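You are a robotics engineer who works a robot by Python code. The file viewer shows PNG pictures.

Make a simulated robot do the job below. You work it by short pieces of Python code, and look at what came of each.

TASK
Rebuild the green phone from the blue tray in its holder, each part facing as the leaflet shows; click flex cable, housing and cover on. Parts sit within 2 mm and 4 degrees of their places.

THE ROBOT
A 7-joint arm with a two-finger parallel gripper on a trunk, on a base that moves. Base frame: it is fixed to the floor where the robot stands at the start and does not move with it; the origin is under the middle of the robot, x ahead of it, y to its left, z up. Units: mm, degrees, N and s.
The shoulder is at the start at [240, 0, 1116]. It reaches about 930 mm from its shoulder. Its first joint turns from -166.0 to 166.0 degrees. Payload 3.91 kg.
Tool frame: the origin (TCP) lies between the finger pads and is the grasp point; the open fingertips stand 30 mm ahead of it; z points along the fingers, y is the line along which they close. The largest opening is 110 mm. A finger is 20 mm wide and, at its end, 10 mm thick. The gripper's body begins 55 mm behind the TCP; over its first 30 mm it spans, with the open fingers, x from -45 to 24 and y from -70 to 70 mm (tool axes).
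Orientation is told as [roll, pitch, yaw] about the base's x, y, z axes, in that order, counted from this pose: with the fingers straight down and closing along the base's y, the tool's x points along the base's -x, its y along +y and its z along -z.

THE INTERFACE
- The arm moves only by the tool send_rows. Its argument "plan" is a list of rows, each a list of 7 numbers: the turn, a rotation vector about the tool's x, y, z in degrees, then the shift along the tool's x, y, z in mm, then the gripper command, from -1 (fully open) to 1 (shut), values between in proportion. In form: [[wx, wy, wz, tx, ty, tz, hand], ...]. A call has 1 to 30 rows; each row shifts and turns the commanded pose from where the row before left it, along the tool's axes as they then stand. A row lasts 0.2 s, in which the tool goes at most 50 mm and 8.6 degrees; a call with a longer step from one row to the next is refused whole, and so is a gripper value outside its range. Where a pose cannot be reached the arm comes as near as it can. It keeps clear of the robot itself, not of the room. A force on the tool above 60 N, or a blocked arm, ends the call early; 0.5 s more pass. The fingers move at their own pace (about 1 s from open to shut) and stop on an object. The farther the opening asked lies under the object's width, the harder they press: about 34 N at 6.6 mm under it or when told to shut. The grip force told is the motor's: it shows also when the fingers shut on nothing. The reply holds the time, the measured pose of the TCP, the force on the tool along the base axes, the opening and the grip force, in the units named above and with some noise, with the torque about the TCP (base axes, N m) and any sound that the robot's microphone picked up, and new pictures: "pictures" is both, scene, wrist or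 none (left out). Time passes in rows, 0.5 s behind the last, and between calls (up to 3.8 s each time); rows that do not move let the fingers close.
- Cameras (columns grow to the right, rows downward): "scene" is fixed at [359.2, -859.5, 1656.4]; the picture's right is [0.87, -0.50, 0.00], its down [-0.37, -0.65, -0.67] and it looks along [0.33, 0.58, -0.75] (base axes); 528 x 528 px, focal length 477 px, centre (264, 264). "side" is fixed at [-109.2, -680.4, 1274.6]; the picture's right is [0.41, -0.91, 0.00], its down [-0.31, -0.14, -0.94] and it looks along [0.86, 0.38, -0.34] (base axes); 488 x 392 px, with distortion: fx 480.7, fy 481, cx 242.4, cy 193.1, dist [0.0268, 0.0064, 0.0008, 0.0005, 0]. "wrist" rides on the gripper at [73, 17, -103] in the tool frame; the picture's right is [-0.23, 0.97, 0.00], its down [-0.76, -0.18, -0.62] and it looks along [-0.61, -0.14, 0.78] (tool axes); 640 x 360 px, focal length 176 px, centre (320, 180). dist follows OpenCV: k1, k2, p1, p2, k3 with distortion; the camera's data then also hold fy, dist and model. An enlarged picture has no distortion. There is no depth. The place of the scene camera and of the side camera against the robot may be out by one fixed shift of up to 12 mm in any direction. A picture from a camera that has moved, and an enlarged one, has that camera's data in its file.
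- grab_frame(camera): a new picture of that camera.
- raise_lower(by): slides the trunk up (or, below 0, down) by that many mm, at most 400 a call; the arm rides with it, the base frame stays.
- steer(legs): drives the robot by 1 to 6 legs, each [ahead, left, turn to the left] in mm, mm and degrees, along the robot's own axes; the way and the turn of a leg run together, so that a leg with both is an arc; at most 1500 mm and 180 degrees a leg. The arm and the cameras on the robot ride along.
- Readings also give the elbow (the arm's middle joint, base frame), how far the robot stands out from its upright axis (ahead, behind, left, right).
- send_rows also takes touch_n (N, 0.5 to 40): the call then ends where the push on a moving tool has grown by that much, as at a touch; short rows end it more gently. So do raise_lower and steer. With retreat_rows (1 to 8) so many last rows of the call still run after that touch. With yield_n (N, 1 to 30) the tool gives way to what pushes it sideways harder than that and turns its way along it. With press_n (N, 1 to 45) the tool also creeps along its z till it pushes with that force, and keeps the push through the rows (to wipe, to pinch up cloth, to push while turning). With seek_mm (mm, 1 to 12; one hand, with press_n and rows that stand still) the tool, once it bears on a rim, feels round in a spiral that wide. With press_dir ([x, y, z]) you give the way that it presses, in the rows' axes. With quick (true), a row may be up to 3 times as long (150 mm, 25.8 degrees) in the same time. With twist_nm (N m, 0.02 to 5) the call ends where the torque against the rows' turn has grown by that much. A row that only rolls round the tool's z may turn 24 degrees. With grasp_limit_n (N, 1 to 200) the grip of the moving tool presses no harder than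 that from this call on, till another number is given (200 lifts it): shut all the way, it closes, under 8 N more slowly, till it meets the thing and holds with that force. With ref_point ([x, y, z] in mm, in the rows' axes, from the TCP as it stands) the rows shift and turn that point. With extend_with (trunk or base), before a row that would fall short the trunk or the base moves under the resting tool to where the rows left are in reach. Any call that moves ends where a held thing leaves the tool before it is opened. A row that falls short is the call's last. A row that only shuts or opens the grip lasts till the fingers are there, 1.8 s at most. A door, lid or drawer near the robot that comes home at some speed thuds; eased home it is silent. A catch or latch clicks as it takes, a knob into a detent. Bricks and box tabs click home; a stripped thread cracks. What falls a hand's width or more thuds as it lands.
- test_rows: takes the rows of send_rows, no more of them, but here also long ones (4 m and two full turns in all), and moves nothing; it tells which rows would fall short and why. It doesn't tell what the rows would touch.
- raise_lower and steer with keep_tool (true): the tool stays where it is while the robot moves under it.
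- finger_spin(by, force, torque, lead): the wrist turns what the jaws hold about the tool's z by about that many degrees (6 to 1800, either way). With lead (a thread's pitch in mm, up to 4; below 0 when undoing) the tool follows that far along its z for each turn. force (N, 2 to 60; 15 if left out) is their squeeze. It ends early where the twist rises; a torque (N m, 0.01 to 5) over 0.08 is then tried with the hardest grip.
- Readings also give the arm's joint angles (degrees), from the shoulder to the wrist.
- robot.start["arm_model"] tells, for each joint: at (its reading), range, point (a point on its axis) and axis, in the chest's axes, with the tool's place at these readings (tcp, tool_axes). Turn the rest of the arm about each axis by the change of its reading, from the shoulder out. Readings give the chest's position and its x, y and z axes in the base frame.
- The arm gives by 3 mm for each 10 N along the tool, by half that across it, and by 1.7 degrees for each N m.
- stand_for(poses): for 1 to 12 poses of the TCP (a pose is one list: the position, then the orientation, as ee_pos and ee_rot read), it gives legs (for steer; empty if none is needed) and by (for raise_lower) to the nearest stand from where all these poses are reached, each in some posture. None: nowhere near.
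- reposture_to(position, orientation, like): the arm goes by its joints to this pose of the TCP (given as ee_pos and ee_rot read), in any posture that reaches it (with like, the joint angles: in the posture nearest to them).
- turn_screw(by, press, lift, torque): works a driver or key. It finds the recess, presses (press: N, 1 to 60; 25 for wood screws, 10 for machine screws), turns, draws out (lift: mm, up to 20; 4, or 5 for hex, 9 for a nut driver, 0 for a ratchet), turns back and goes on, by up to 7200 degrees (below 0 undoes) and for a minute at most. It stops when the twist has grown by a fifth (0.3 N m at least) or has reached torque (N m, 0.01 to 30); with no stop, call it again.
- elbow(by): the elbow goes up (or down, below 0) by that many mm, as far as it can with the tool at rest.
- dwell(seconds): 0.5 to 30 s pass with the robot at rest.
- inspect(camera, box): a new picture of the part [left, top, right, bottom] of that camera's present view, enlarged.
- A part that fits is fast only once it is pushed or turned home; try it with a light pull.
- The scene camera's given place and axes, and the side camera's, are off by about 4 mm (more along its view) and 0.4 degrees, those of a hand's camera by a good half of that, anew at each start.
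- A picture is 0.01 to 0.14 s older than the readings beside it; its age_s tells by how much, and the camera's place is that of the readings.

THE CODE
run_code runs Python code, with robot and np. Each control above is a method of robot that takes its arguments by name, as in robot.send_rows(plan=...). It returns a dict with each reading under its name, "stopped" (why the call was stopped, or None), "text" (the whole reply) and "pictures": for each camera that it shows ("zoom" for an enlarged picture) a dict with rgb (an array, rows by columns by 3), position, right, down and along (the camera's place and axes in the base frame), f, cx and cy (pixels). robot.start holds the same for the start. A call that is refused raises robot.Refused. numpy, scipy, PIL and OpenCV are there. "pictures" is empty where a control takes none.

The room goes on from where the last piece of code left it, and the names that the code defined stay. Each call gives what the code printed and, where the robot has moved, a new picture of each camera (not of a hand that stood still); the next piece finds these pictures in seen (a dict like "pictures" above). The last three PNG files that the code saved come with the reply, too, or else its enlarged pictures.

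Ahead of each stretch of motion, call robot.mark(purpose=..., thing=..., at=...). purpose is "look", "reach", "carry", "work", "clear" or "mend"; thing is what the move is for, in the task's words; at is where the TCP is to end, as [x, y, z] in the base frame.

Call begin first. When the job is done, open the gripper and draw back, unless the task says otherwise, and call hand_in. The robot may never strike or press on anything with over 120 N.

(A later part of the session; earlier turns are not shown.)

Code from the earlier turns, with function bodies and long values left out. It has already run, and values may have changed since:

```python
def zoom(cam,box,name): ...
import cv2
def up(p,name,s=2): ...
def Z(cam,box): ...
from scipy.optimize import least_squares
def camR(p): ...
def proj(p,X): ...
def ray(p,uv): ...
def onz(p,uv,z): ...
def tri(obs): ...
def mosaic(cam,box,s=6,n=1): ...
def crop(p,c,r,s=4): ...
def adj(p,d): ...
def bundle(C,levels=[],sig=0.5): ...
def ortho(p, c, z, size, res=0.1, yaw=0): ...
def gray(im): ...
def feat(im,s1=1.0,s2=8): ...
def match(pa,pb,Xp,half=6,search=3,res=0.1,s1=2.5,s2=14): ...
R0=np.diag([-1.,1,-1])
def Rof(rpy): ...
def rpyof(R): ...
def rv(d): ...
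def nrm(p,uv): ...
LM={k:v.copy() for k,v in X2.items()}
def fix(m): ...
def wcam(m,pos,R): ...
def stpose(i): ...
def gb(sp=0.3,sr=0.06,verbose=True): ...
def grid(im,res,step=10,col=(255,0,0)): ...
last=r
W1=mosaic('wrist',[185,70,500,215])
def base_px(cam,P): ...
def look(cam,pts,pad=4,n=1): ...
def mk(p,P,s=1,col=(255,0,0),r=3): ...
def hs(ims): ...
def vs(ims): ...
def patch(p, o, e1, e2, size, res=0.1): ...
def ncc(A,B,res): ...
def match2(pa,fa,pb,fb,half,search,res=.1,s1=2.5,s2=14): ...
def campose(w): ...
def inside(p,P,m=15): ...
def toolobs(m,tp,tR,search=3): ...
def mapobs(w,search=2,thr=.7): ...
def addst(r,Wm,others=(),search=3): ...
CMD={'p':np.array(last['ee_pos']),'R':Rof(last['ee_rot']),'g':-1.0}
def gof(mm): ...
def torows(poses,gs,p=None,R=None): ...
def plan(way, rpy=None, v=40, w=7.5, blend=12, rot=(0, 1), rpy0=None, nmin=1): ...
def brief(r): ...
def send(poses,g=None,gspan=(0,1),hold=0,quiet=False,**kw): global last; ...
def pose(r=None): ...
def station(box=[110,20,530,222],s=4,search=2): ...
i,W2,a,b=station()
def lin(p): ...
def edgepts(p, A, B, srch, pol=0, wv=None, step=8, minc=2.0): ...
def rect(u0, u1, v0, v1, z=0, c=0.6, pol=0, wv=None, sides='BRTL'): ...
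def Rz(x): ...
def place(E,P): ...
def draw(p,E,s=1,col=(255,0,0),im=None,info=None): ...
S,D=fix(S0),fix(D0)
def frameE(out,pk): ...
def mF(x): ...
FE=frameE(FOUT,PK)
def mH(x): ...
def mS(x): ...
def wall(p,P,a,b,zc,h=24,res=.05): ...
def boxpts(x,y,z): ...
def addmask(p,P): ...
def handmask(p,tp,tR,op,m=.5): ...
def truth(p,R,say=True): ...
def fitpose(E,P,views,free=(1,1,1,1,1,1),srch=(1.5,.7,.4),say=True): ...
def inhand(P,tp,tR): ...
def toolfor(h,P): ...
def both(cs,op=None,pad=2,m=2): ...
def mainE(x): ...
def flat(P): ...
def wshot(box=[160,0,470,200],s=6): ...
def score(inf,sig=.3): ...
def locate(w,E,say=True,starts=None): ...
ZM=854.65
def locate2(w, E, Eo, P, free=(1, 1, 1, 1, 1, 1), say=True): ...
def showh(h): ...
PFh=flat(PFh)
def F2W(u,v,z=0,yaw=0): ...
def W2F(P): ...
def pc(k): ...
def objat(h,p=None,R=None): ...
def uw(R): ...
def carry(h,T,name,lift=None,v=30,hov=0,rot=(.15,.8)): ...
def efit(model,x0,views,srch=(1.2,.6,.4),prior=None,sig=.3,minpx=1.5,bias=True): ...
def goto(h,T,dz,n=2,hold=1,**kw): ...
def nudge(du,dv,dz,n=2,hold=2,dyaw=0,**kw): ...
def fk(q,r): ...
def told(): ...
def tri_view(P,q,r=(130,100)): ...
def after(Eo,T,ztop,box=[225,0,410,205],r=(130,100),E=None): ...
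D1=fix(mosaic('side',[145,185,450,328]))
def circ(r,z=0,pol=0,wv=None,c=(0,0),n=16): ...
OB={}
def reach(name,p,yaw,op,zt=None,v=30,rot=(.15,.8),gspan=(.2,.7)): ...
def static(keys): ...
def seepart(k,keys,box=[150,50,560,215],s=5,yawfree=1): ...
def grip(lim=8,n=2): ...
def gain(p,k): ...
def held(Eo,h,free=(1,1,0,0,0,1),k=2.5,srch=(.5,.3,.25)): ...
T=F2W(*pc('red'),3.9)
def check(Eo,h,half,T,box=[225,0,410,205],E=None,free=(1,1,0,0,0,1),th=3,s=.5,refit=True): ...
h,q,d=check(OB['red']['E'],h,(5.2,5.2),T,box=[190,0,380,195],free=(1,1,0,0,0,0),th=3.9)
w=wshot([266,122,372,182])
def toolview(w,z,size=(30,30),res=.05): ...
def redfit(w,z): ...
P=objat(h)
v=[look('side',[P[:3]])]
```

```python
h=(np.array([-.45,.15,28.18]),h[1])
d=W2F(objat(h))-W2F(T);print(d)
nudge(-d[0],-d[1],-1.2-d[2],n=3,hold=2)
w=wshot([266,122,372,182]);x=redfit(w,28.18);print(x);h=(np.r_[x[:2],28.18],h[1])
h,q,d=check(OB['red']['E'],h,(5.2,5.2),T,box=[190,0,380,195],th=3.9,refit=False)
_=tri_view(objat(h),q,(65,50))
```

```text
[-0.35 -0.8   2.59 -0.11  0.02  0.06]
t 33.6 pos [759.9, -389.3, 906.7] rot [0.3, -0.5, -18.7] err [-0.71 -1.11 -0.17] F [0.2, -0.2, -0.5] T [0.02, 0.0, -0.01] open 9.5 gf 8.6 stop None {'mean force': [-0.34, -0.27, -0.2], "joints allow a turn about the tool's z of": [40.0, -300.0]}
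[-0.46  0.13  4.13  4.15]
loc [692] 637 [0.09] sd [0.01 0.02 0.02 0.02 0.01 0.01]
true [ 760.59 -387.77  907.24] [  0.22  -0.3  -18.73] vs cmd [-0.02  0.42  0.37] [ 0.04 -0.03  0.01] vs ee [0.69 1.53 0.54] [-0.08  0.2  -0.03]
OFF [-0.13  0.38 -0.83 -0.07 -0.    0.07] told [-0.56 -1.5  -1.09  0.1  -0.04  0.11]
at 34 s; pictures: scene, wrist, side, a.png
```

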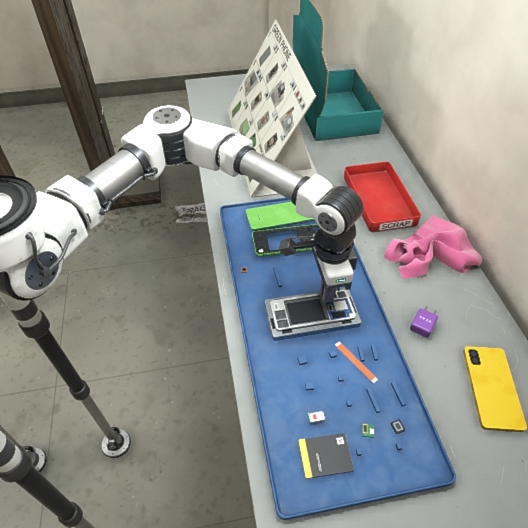

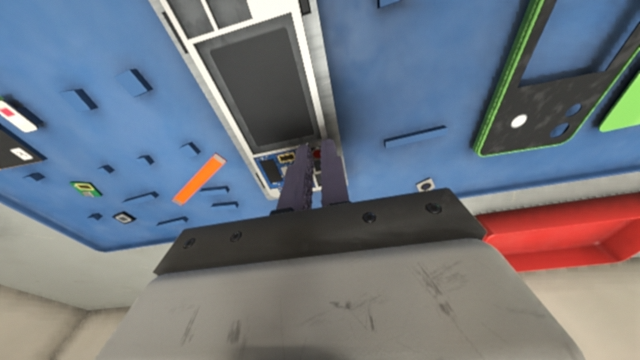

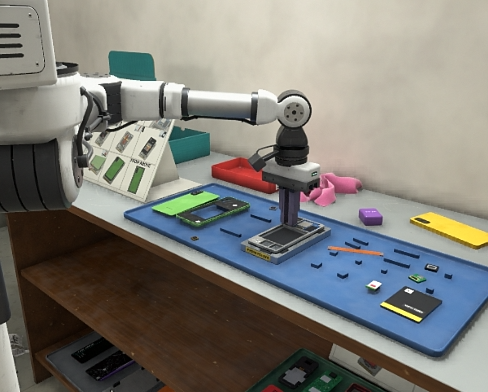

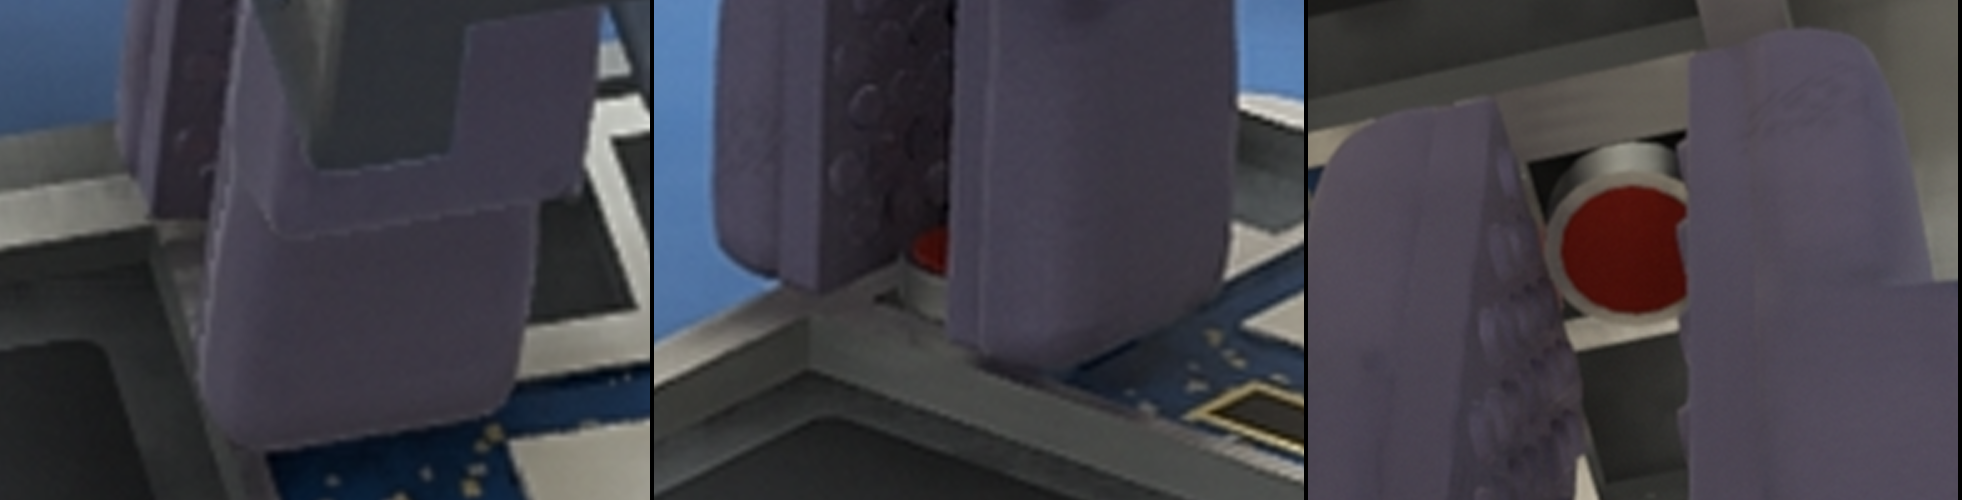

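```python
def release(name,op,du=0,dv=0,dz=0):
    if du or dv or dz: nudge(du,dv,dz,n=1,hold=1)
    robot.mark(purpose='clear',thing=name,at=CMD['p'].round(1).tolist())
    return send([(CMD['p'].copy(),CMD['R'])]*2,[gof(op)]*2)
release('red vibration motor',16,-d[0],-d[1],-.9)
Ps,q=after(OB['red']['E'][:10],T,-.3,box=[190,0,380,195],r=(65,50))
```

```text
t 34.1 pos [760.2, -388.1, 905.7] rot [0.3, -0.4, -18.7] err [-0.39  0.07 -0.64] F [-0.7, -0.2, -0.8] T [-0.02, -0.01, 0.03] open 9.5 gf 9.0 stop None {"joints allow a turn about the tool's z of": [40.0, -300.0]}
t 35.1 pos [760.2, -388.2, 905.7] rot [0.2, -0.3, -18.8] err [-0.39 -0.03 -0.64] F [0.5, 0.1, 0.3] T [0.04, 0.01, 0.03] open 16.3 gf 0.0 stop None {'mean force': [-0.11, 0.06, -0.14], "joints allow a turn about the tool's z of": [40.0, -300.0]}
loc [759] 700 [0.07] sd [0.01 0.01 0.01 0.02 0.01 0.  ]
true [ 760.62 -387.83  906.23] [  0.26  -0.32 -18.73] vs cmd [ 0.03  0.35 -0.12] [ 0.04 -0.01 -0.  ] vs ee [0.42 0.37 0.53] [ 0.06 -0.02  0.07]
pose [ 761.28 -387.7   875.43   -0.56   -1.67  -17.52] [12, 0, 2] [0.13, None, 0.31] sd [0.09 0.05 0.16 1.13 0.66 1.98]
SEAT [-0.11  0.43 -0.26 -0.56 -1.67  1.28] top -0.5625170518525238
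at 35 s; pictures: scene, wrist, side, a.png
```

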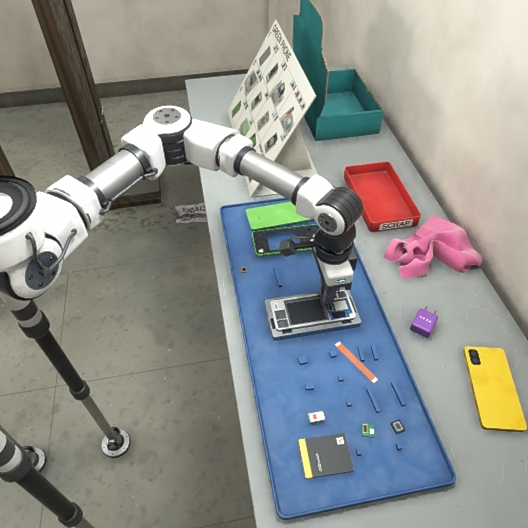

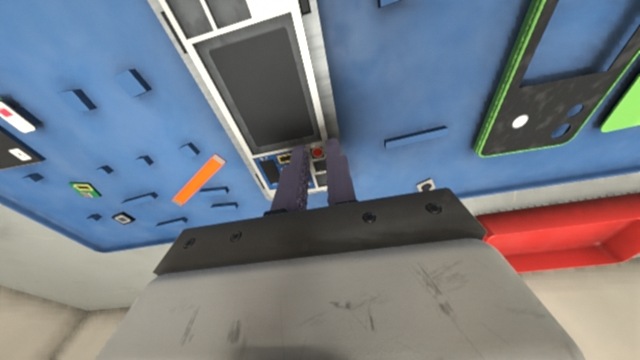

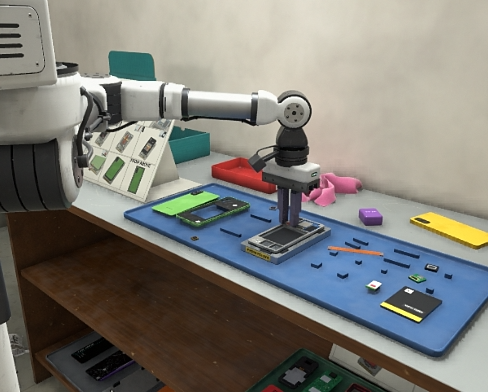

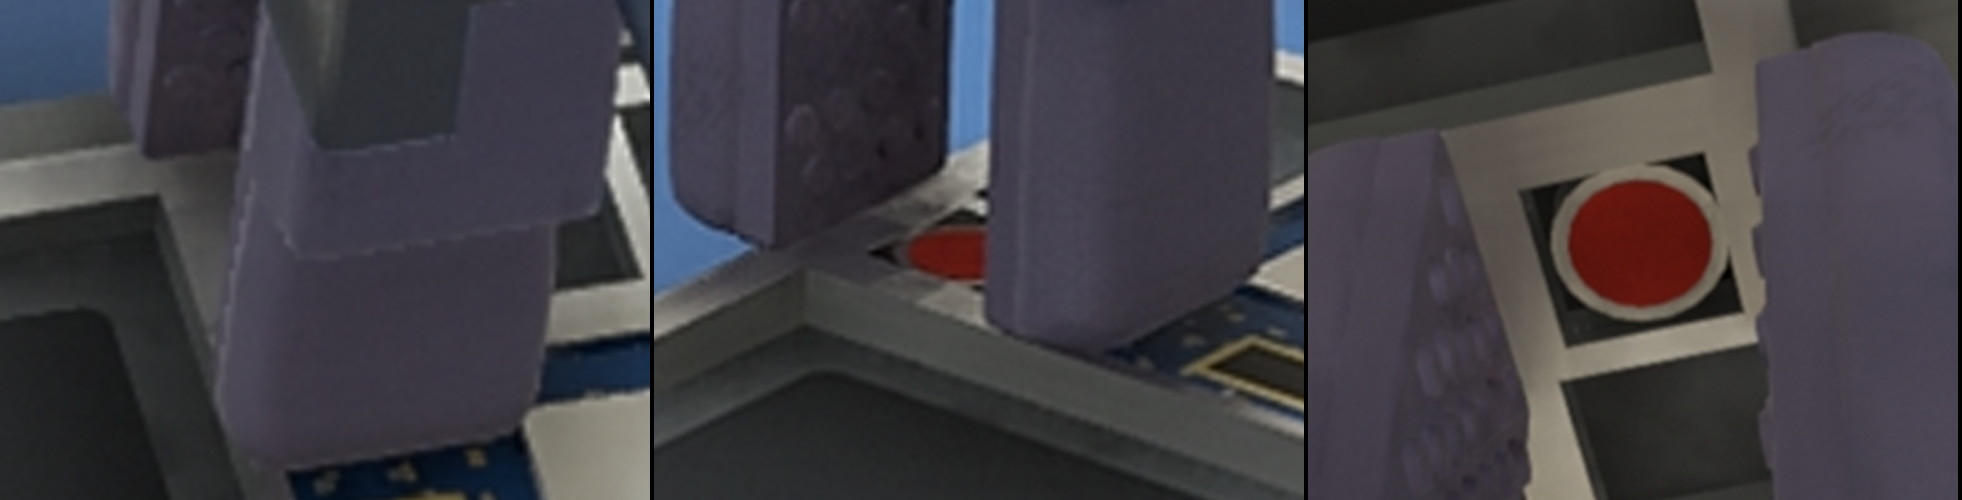

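```python
P=OB['gold']['P']
reach('gold camera module',[P[0],P[1],ZM+30+1.9],P[5],20.5)
q,P,h=seepart('gold',['gold'],box=[40,100,380,250],s=6)
```

```text
t 37.8 pos [654.0, -224.8, 884.8] rot [0.1, -0.2, -32.0] err [-0.2   0.01 -1.75] F [0.4, -0.6, -0.1] T [-0.02, 0.01, -0.03] open 19.3 gf 0.0 stop None {"joints allow a turn about the tool's z of": [20.0, -320.0]}
loc [43] 38 [0.14] sd [0.11 0.12 0.27 0.14 0.14 0.12]
true [ 653.53 -225.43  885.83] [ -0.06   0.18 -32.09] vs cmd [-0.67 -0.63 -0.72] [-0.06  0.18  0.05] vs ee [-0.47 -0.63  1.03] [-0.16  0.38 -0.09]
pose [ 654.2  -224.81  858.21    0.     -0.    -32.25] [43] [0.15] sd [0.01 0.01 0.   0.   0.   0.21]
moved [-0.   -0.    0.    0.   -0.   -0.11]
in hand [-0.32  0.91 27.62] [ 0.06 -0.18 -0.16]
told [-0.4   0.11 -0.75  0.25 -0.36  0.05]
at 38 s; pictures: scene, wrist, side, a.png
```

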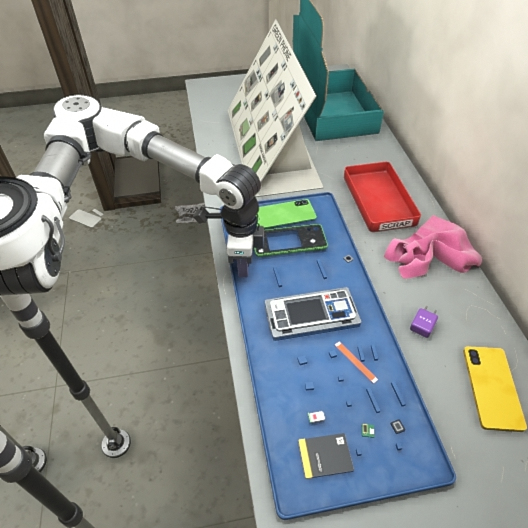

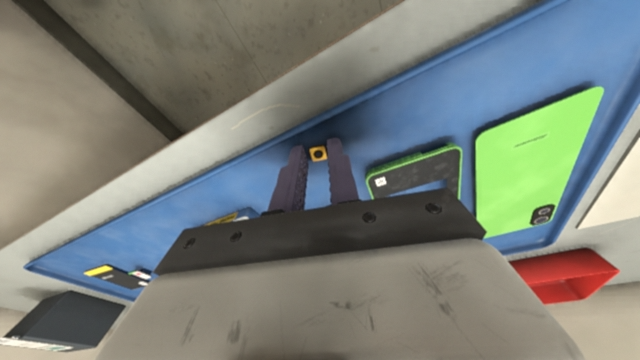

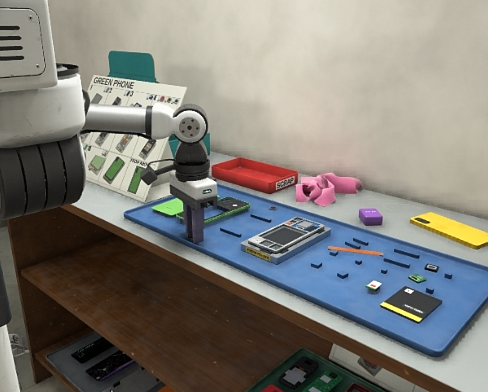

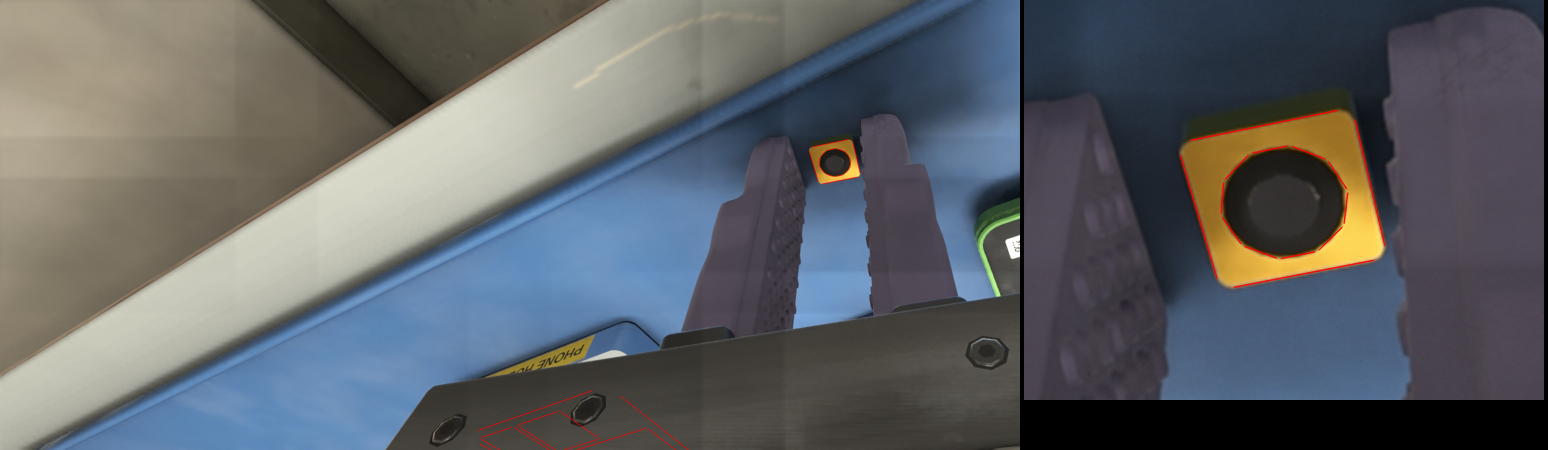

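```python
zho=LM['dot'][2];zc=LM['logo'][2]
cho=onz(S,(466,355),zho);cco=onz(S,(415,204),zc);print(cho,cco)
up(hs([grid(ortho(S,cho,zho,(90,180),.125,-20),.125),grid(ortho(S,cco,zc,(90,180),.125,-16),.125)]),'a.png',1)
wq=wshot([350,70,620,240]);up(crop(wq,proj(wq,LM['hqr'])+[200,-60],(350,200),2.5),'b.png',1)
```

```text
[ 785.01 -202.08  868.04] [ 814.43 -114.16  863.15]
at 38 s; pictures: a.png, b.png
```

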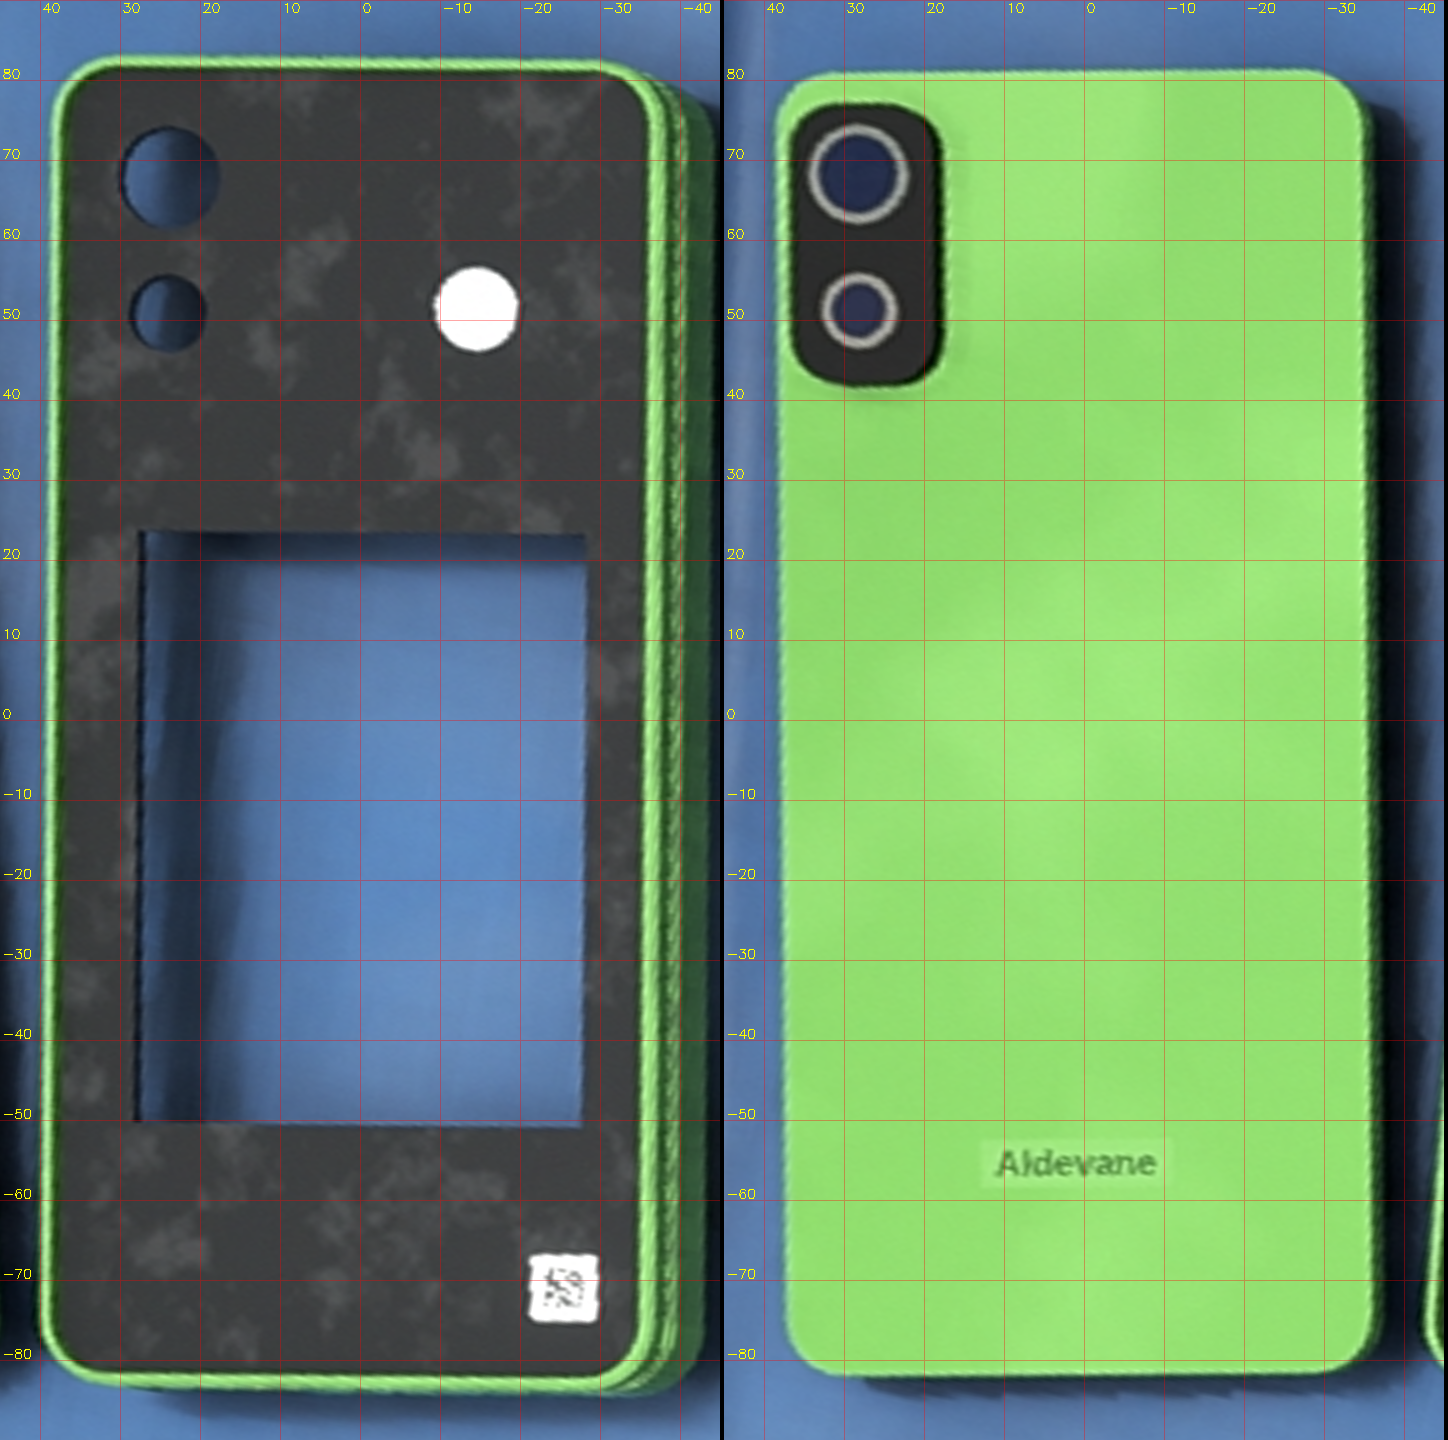

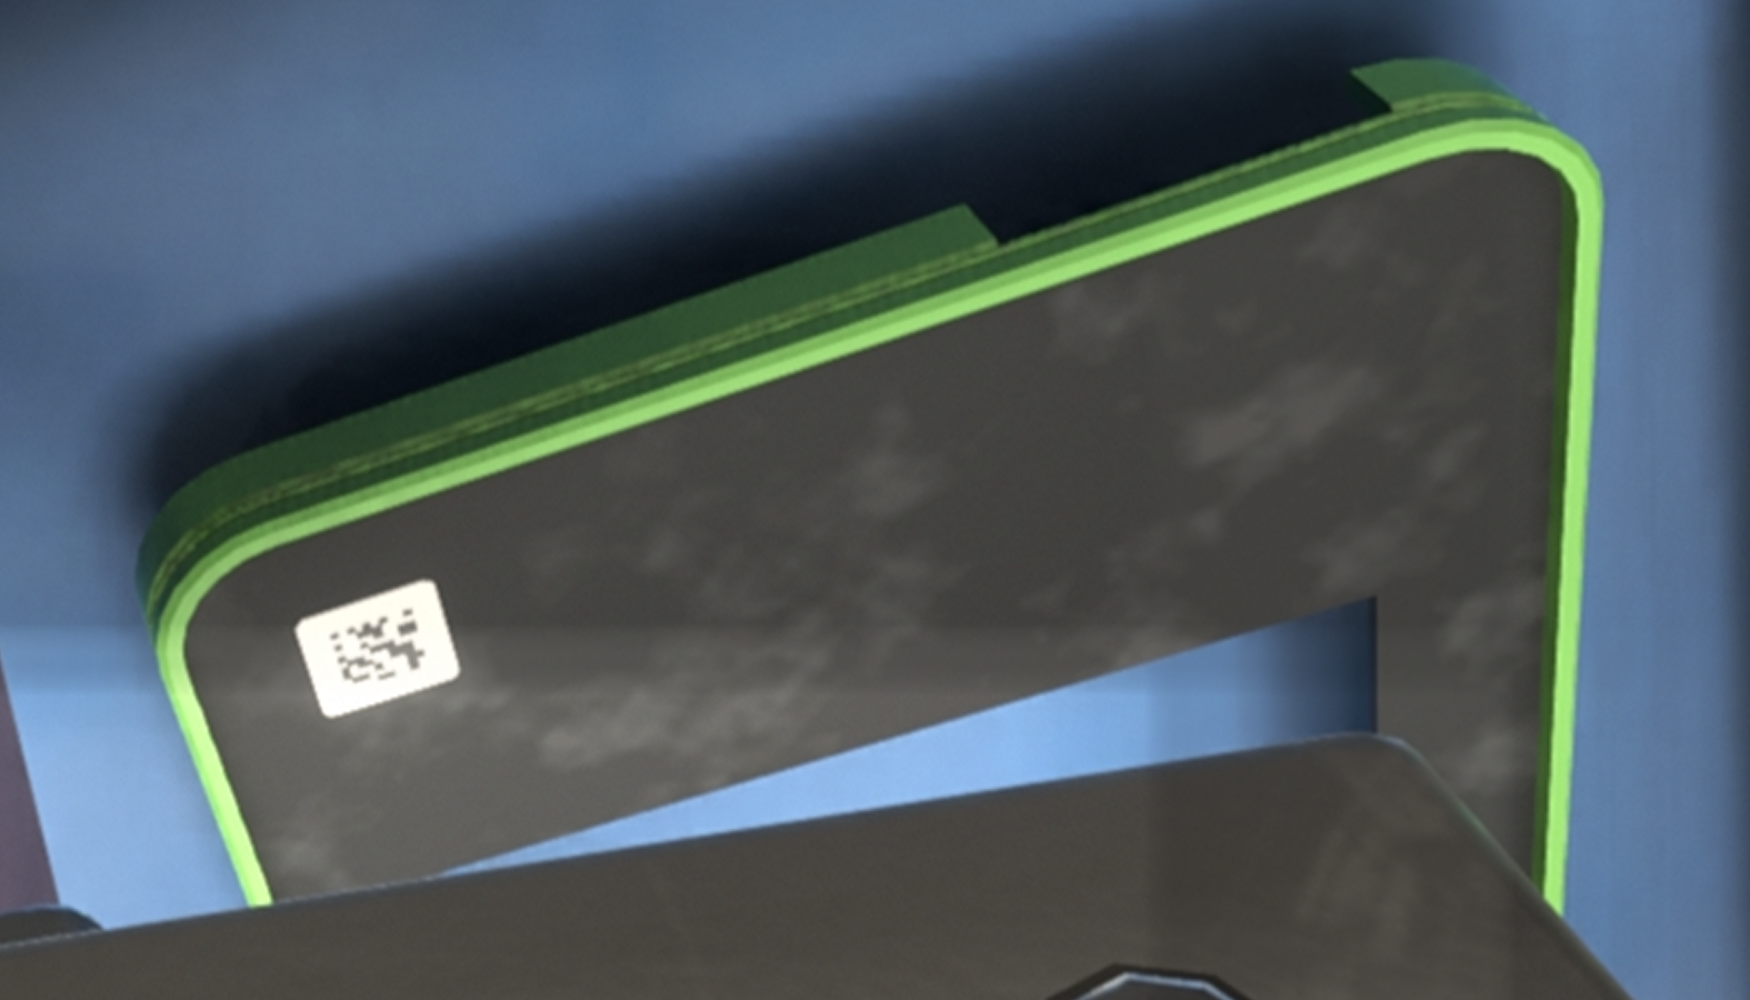

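```python
GV=(-.35,.8,-.45)
def houE(x): return rect(x[0],x[1],-x[2],x[2],pol=1,wv=(-.7,0,.7),c=1)+rect(*x[3:7],pol=1,c=.8)+circ(x[7],0,1,c=x[8:10])+rect(-x[10],x[10],-x[11],x[11],z=x[12],c=9,pol=-1,wv=(0,1,0))
def covE(x): return rect(-x[0],x[0],-x[1],x[1],c=8,pol=1,wv=(.5,.5,0))+circ(x[2],x[3],-1,c=x[4:6])+circ(x[6],x[3],-1,c=x[7:9])
W2c=wcam(W2,*stpose(2));handmask(W2c,*stpose(2),80.2);W1c=wcam(W1,*stpose(1));handmask(W1c,*stpose(1),110)
for k,f,x0,c,yw in[('hou',houE,[-50.6,23.1,27.9,-75.4,-67,-29.8,-21.3,5.2,51,-14.2,81.6,36.6,1.2],cho+Rz([0,0,-20])@[.2,0,0],-20.5),('cov',covE,[81.3,36.3,5,1.6,68,24.6,3.5,51,24.6],cco+Rz([0,0,-16])@[-.3,1.6,0],-15.5)]:
    x,inf=efit(lambda x:[place(f(x[4:]),np.r_[x[:3],0,0,x[3]])]*4,np.r_[c,yw,x0],[S,D1,W2c,W1c],srch=(1,.6,.4),prior=[2,2,.5,5]+[1]*len(x0))
    OB[k]=dict(P=np.r_[x[:3],0,0,x[3]],x=x[4:],E=f(x[4:]));print(k,x,'h',round(x[2]-ZM,2),inf['n'],inf['med'])
q,P,h=seepart('gold',['gold','hou','cov'],box=[290,80,610,240],s=6)
```

```text
hou [ 784.52 -201.89  867.63  -20.57  -50.05   23.93   27.9   -74.36  -66.09  -30.09  -21.78    5.15   52.15  -13.63   81.57   36.81    1.74] h 12.98 [209, 158, 273, 107] [0.15, 0.31, 0.15, 0.67]
cov [ 814.46 -112.77  863.14  -15.53   81.61   36.63    4.91    1.71   68.26   24.61    3.43   51.22   24.64] h 8.49 [124, 101, 137, 136] [0.23, 0.06, 0.1, 0.21]
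loc [403] 333 [0.1] sd [0.02 0.01 0.03 0.01 0.   0.  ]
true [ 653.33 -225.57  885.83] [ -0.07  -0.14 -32.14] vs cmd [-0.2  -0.14 -0.01] [-0.01 -0.32 -0.05] vs ee [-0.67 -0.77  1.03] [-0.17  0.06 -0.14]
pose [ 654.12 -225.02  858.21    0.     -0.    -32.24] [43] [0.2] sd [0.01 0.01 0.   0.   0.   0.23]
moved [-0.07 -0.21  0.    0.   -0.   -0.09]
in hand [-0.32  0.92 27.62] [ 0.07  0.14 -0.1 ]
told [-0.2   0.25 -0.75  0.26 -0.04  0.1 ]
at 38 s; pictures: a.png
```

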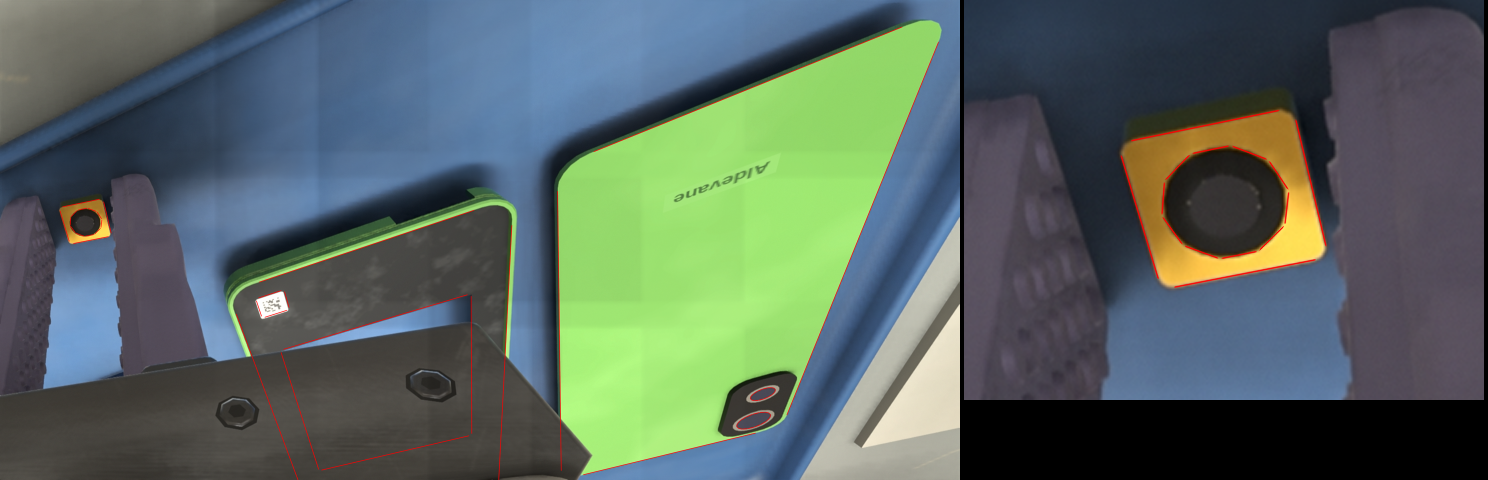

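```python
grip(7)
h=(np.array([h[0][0],.17,h[0][2]]),h[1]);h,im=held(OB['gold']['E'],h,k=1.5)
assert 10.5<last['opening']<13
OB['gold']['th']=3.5
T=F2W(*pc('gold'),3.5)
carry(h,T,'gold camera module into its pocket',hov=2.5)
h,q,d=check(OB['gold']['E'],h,(6.3,6.3),T,box=[190,0,380,195],th=3.5)
```

```text
t 39.2 pos [654.0, -224.9, 885.1] rot [0.1, -0.2, -32.0] err [ 0.67  0.67 -0.73] F [-0.9, 0.1, -0.5] T [-0.02, 0.01, 0.03] open 11.2 gf 9.2 stop None {'mean force': [0.24, 0.04, -0.02], "joints allow a turn about the tool's z of": [20.0, -320.0]}
pose [ 653.68 -225.57  858.21   -0.     -0.    -32.26] [24] [0.23] sd [0.02 0.03 0.   0.   0.   0.49]
in hand [-0.23  0.22 27.61] [ 0.07  0.14 -0.13]
t 41.9 pos [773.6, -392.8, 907.9] rot [0.0, 0.3, -18.8] err [-0.6  -0.04 -1.71] F [0.8, 0.4, -1.0] T [-0.02, 0.02, -0.02] open 11.2 gf 9.5 stop None {"joints allow a turn about the tool's z of": [30.0, -310.0]}
pose [ 774.57 -392.67  881.99   -0.     -0.    -19.01] [21] [0.14] sd [0.02 0.03 0.   0.   0.   0.51]
in hand [-0.26  0.24 27.61] [ 0.07  0.14 -0.34]
loc [577] 548 [0.1] sd [0.02 0.01 0.03 0.02 0.02 0.01]
true [ 775.63 -392.69  909.18] [ -0.05   0.24 -18.84] vs cmd [ 1.43  0.06 -0.42] [ 0.02  0.38 -0.17] vs ee [2.03 0.11 1.28] [-0.05 -0.06 -0.04]
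OFF [ 1.18  0.55  2.07  0.02  0.38 -0.38] told [-0.88 -0.99 -0.52  0.09 -0.07  0.18]
at 42 s; pictures: scene, wrist, side, a.png
```

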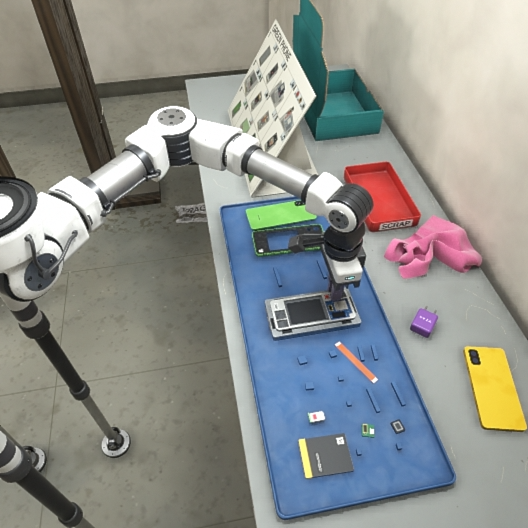

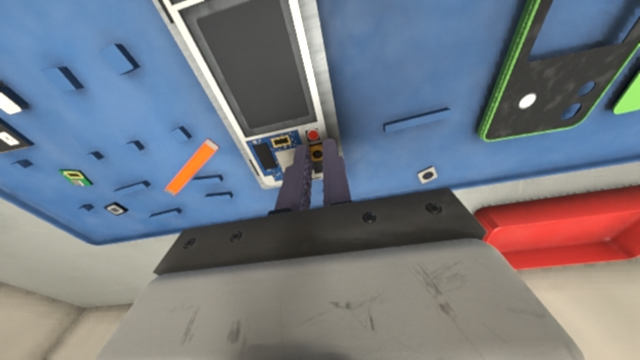

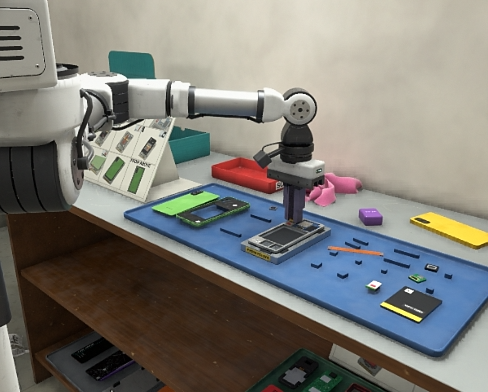

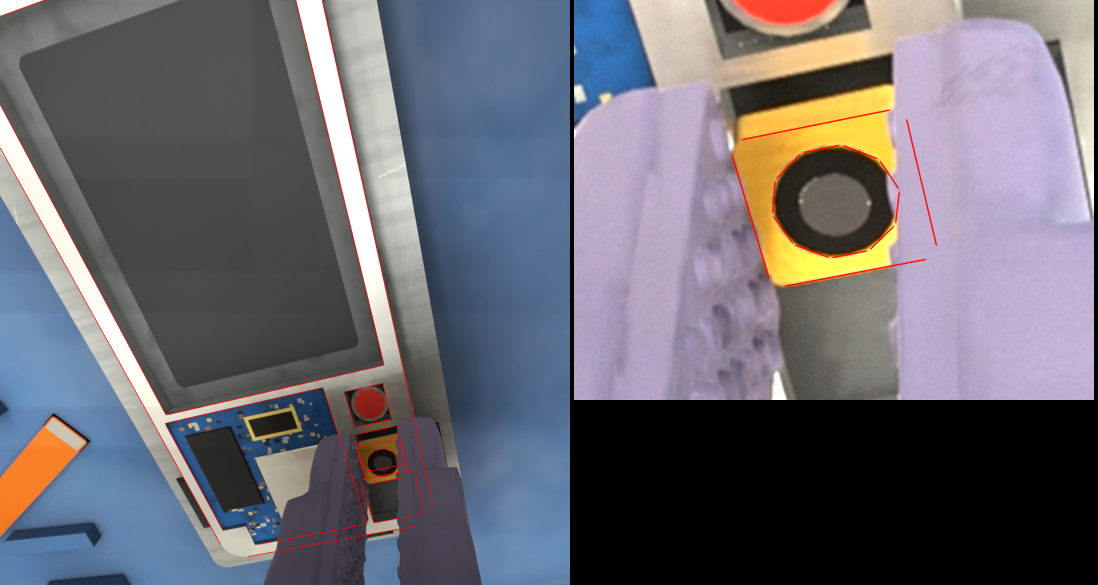

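```python
nudge(-d[0],-d[1],-.9-d[2],n=3,hold=2)
h,q,d=check(OB['gold']['E'],h,(6.3,6.3),T,box=[190,0,380,195],th=3.5,s=.35)
```

```text
t 43.0 pos [772.3, -392.1, 904.8] rot [0.0, 0.2, -18.8] err [-2.04  0.73 -1.41] F [0.3, -0.5, 0.0] T [0.01, 0.02, 0.01] open 11.2 gf 9.0 stop None {'mean force': [0.2, 0.07, 0.24], "joints allow a turn about the tool's z of": [30.0, -310.0]}
pose [ 774.6  -392.66  878.59    0.02    0.38  -15.76] [21] [0.33] sd [0.03 0.04 0.   0.   0.   0.55]
in hand [-0.31  0.27 27.61] [0.05 0.14 3.08]
loc [578] 545 [0.09] sd [0.01 0.01 0.02 0.02 0.02 0.01]
true [ 773.6  -391.91  906.41] [ -0.08   0.18 -18.84] vs cmd [-0.74  0.92  0.2 ] [-0.03 -0.06 -0.  ] vs ee [1.3  0.19 1.61] [-0.08 -0.02 -0.04]
OFF [-0.91  0.65 -0.7  -0.02  0.32  3.03] told [-0.39  0.32 -0.48  0.03  0.04  0.03]
at 43 s; pictures: scene, wrist, side, a.png
```

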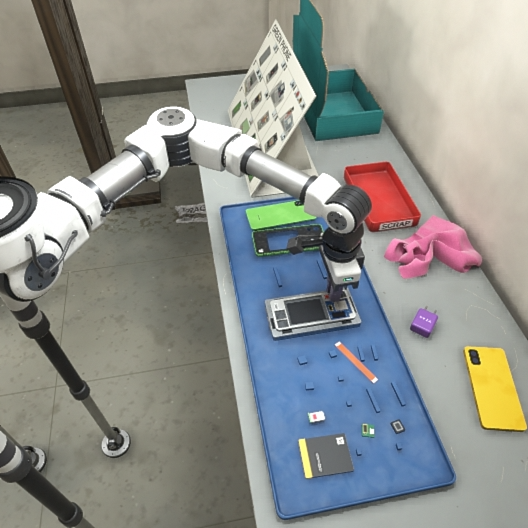

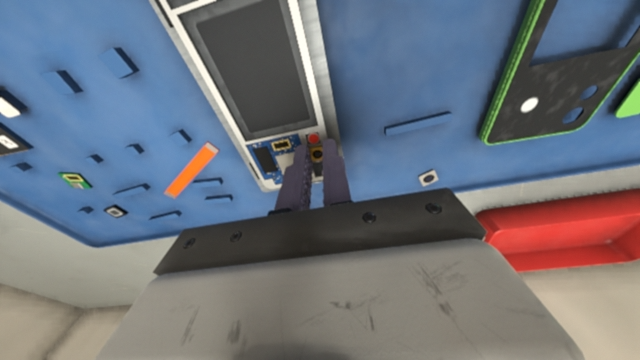

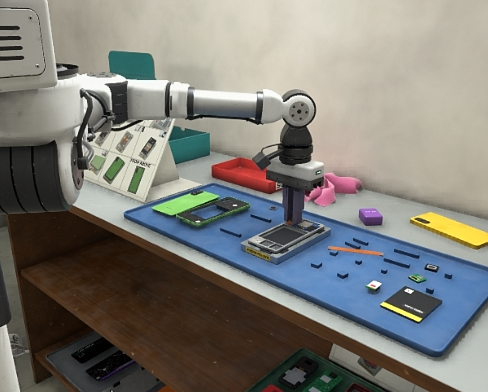

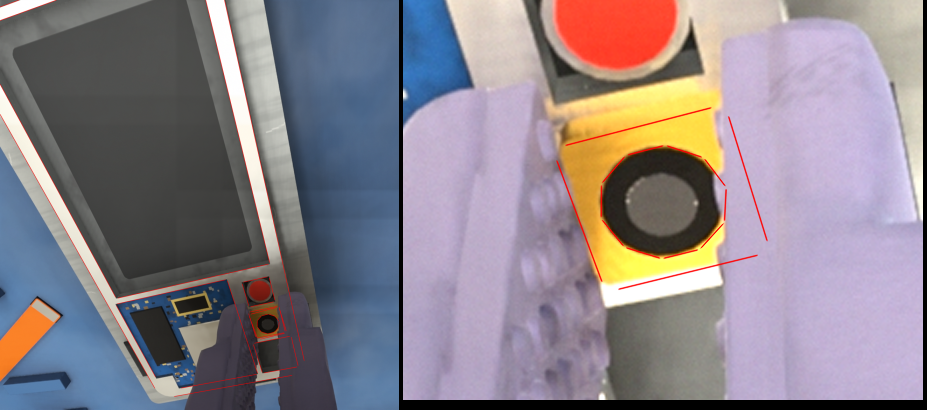

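```python
h=(np.array([-.25,.22,27.61]),R0@Rz([.07,.14,-.1]))
d=W2F(objat(h))-W2F(T)
nudge(-.8*d[0],-.9*d[1],-.35,n=1,hold=2)
h,q,d=check(OB['gold']['E'],h,(6.3,6.3),T,box=[190,0,380,195],th=3.5,s=.35,free=(1,1,0,0,0,0))
```

```text
t 43.7 pos [772.0, -394.9, 906.1] rot [0.0, 0.2, -18.8] err [-2.16 -2.23  0.04] F [-0.2, -0.4, -0.1] T [0.03, 0.0, -0.01] open 11.2 gf 9.0 stop None {'mean force': [0.47, 0.09, 0.06], "joints allow a turn about the tool's z of": [30.0, -310.0]}
pose [ 774.43 -392.54  878.45   -0.01    0.32  -18.94] [23] [0.26] sd [0.02 0.03 0.   0.   0.   0.  ]
in hand [-0.29  0.25 27.61] [ 0.07  0.14 -0.1 ]
loc [584] 551 [0.08] sd [0.01 0.01 0.02 0.02 0.02 0.01]
true [ 773.18 -392.82  906.46] [ -0.07   0.17 -18.84] vs cmd [-0.98 -0.14  0.39] [ 0.01 -0.01 -0.  ] vs ee [1.18 2.08 0.36] [-0.07 -0.03 -0.04]
OFF [-1.03 -0.36 -0.65 -0.01  0.31 -0.15] told [-0.51 -1.43  0.58  0.1  -0.04  0.09]
at 44 s; pictures: scene, wrist, side, a.png
```

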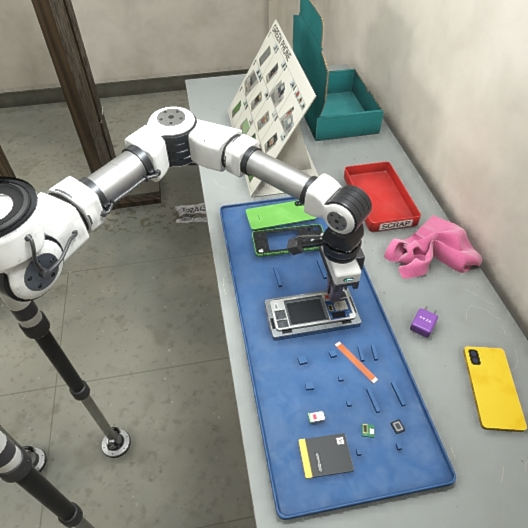

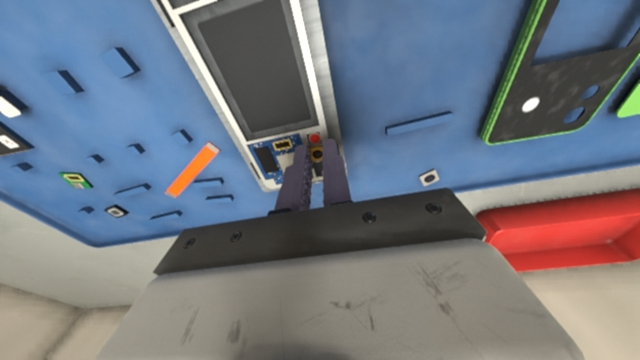

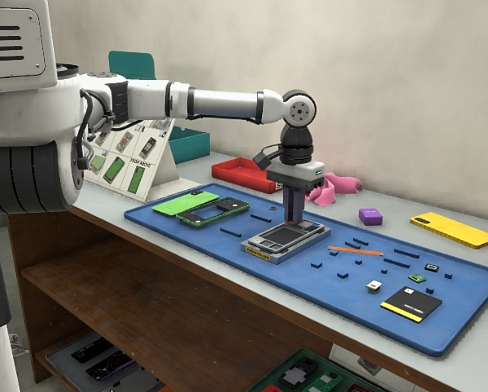

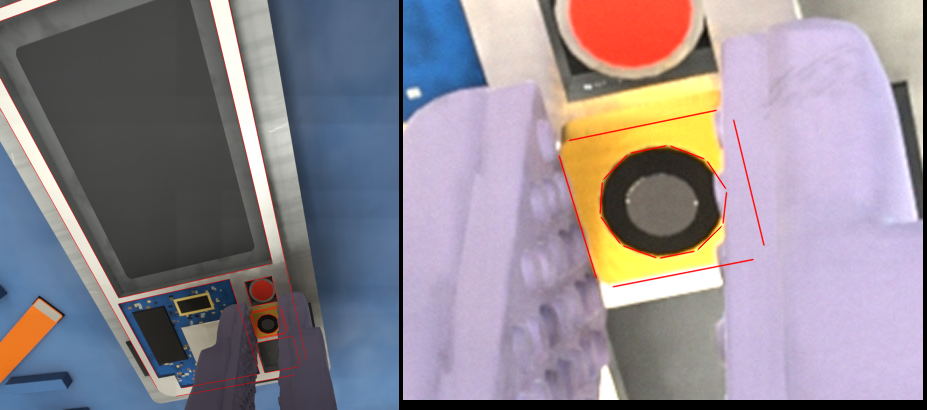

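```python
nudge(-d[0],-d[1],-.4,n=1,hold=2)
h,q,d=check(OB['gold']['E'],h,(6.3,6.3),T,box=[190,0,380,195],th=3.5,s=.35,free=(1,1,0,0,0,0))
```

```text
t 44.4 pos [773.9, -391.8, 906.9] rot [0.0, 0.2, -18.8] err [-0.37  1.01  0.84] F [0.2, -0.9, 0.2] T [0.01, 0.0, 0.02] open 11.2 gf 9.1 stop None {'mean force': [-0.22, -0.14, 0.03], "joints allow a turn about the tool's z of": [30.0, -310.0]}
pose [ 774.51 -392.67  878.45   -0.01    0.31  -18.94] [17] [0.22] sd [0.02 0.03 0.   0.   0.   0.  ]
in hand [-0.26  0.24 27.61] [ 0.07  0.14 -0.1 ]
loc [569] 537 [0.07] sd [0.01 0.01 0.02 0.02 0.02 0.01]
true [ 774.51 -392.43  906.44] [ -0.09   0.19 -18.85] vs cmd [0.24 0.38 0.39] [-0.01  0.03 -0.01] vs ee [ 0.61 -0.63 -0.46] [-0.09 -0.01 -0.05]
OFF [ 0.06  0.42 -0.66 -0.02  0.33 -0.16] told [-0.91 -1.23 -0.85  0.13 -0.04  0.06]
at 44 s; pictures: scene, wrist, side, a.png
```

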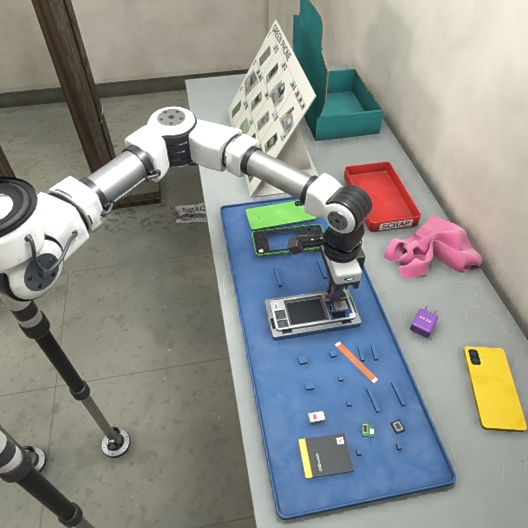

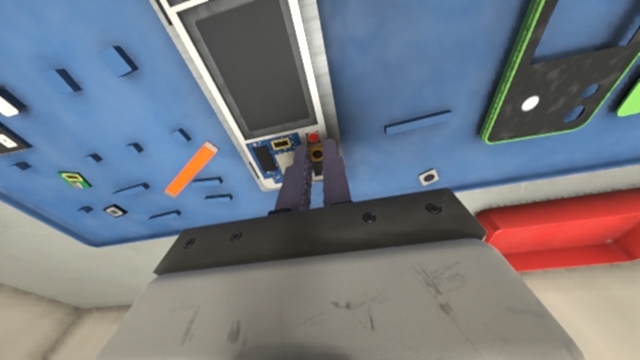

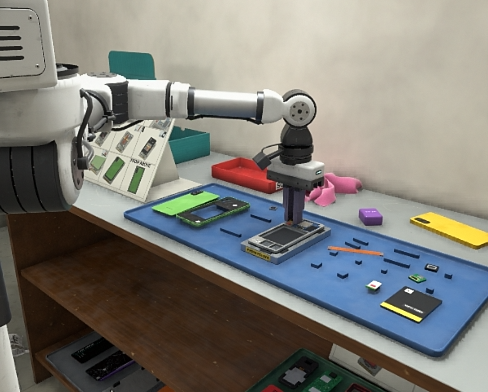

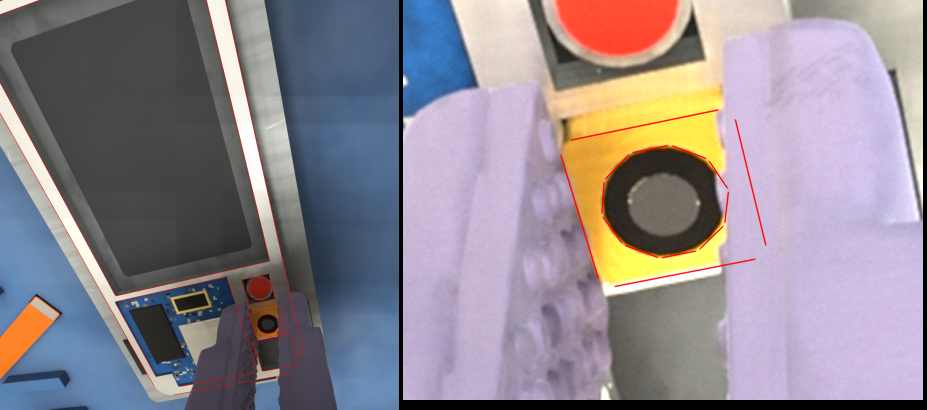

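```python
release('gold camera module',18)
Ps,q=after(OB['gold']['E'][4:],T,-.7,box=[190,0,380,195],r=(65,50))
```

```text
t 45.4 pos [773.9, -391.8, 906.9] rot [0.0, 0.2, -18.8] err [-0.61  0.63  0.46] F [0.2, 0.3, -0.4] T [0.01, -0.01, 0.02] open 17.6 gf 0.2 stop None {'mean force': [-0.12, -0.01, -0.27], "joints allow a turn about the tool's z of": [30.0, -310.0]}
loc [633] 600 [0.07] sd [0.01 0.01 0.02 0.02 0.01 0.01]
true [ 774.52 -392.45  906.45] [ -0.06   0.18 -18.85] vs cmd [ 0.01 -0.03  0.01] [ 0.03 -0.01  0.01] vs ee [ 0.62 -0.65 -0.45] [-0.06 -0.02 -0.05]
pose [ 774.68 -392.34  875.2     0.08   -1.07  -18.45] [18, 0, 4] [0.1, None, 0.23] sd [0.07 0.04 0.13 0.81 0.73 1.14]
SEAT [ 0.02  0.36 -0.09  0.08 -1.07  0.35] top -0.7934546077179903
at 45 s; pictures: scene, wrist, side, a.png
```

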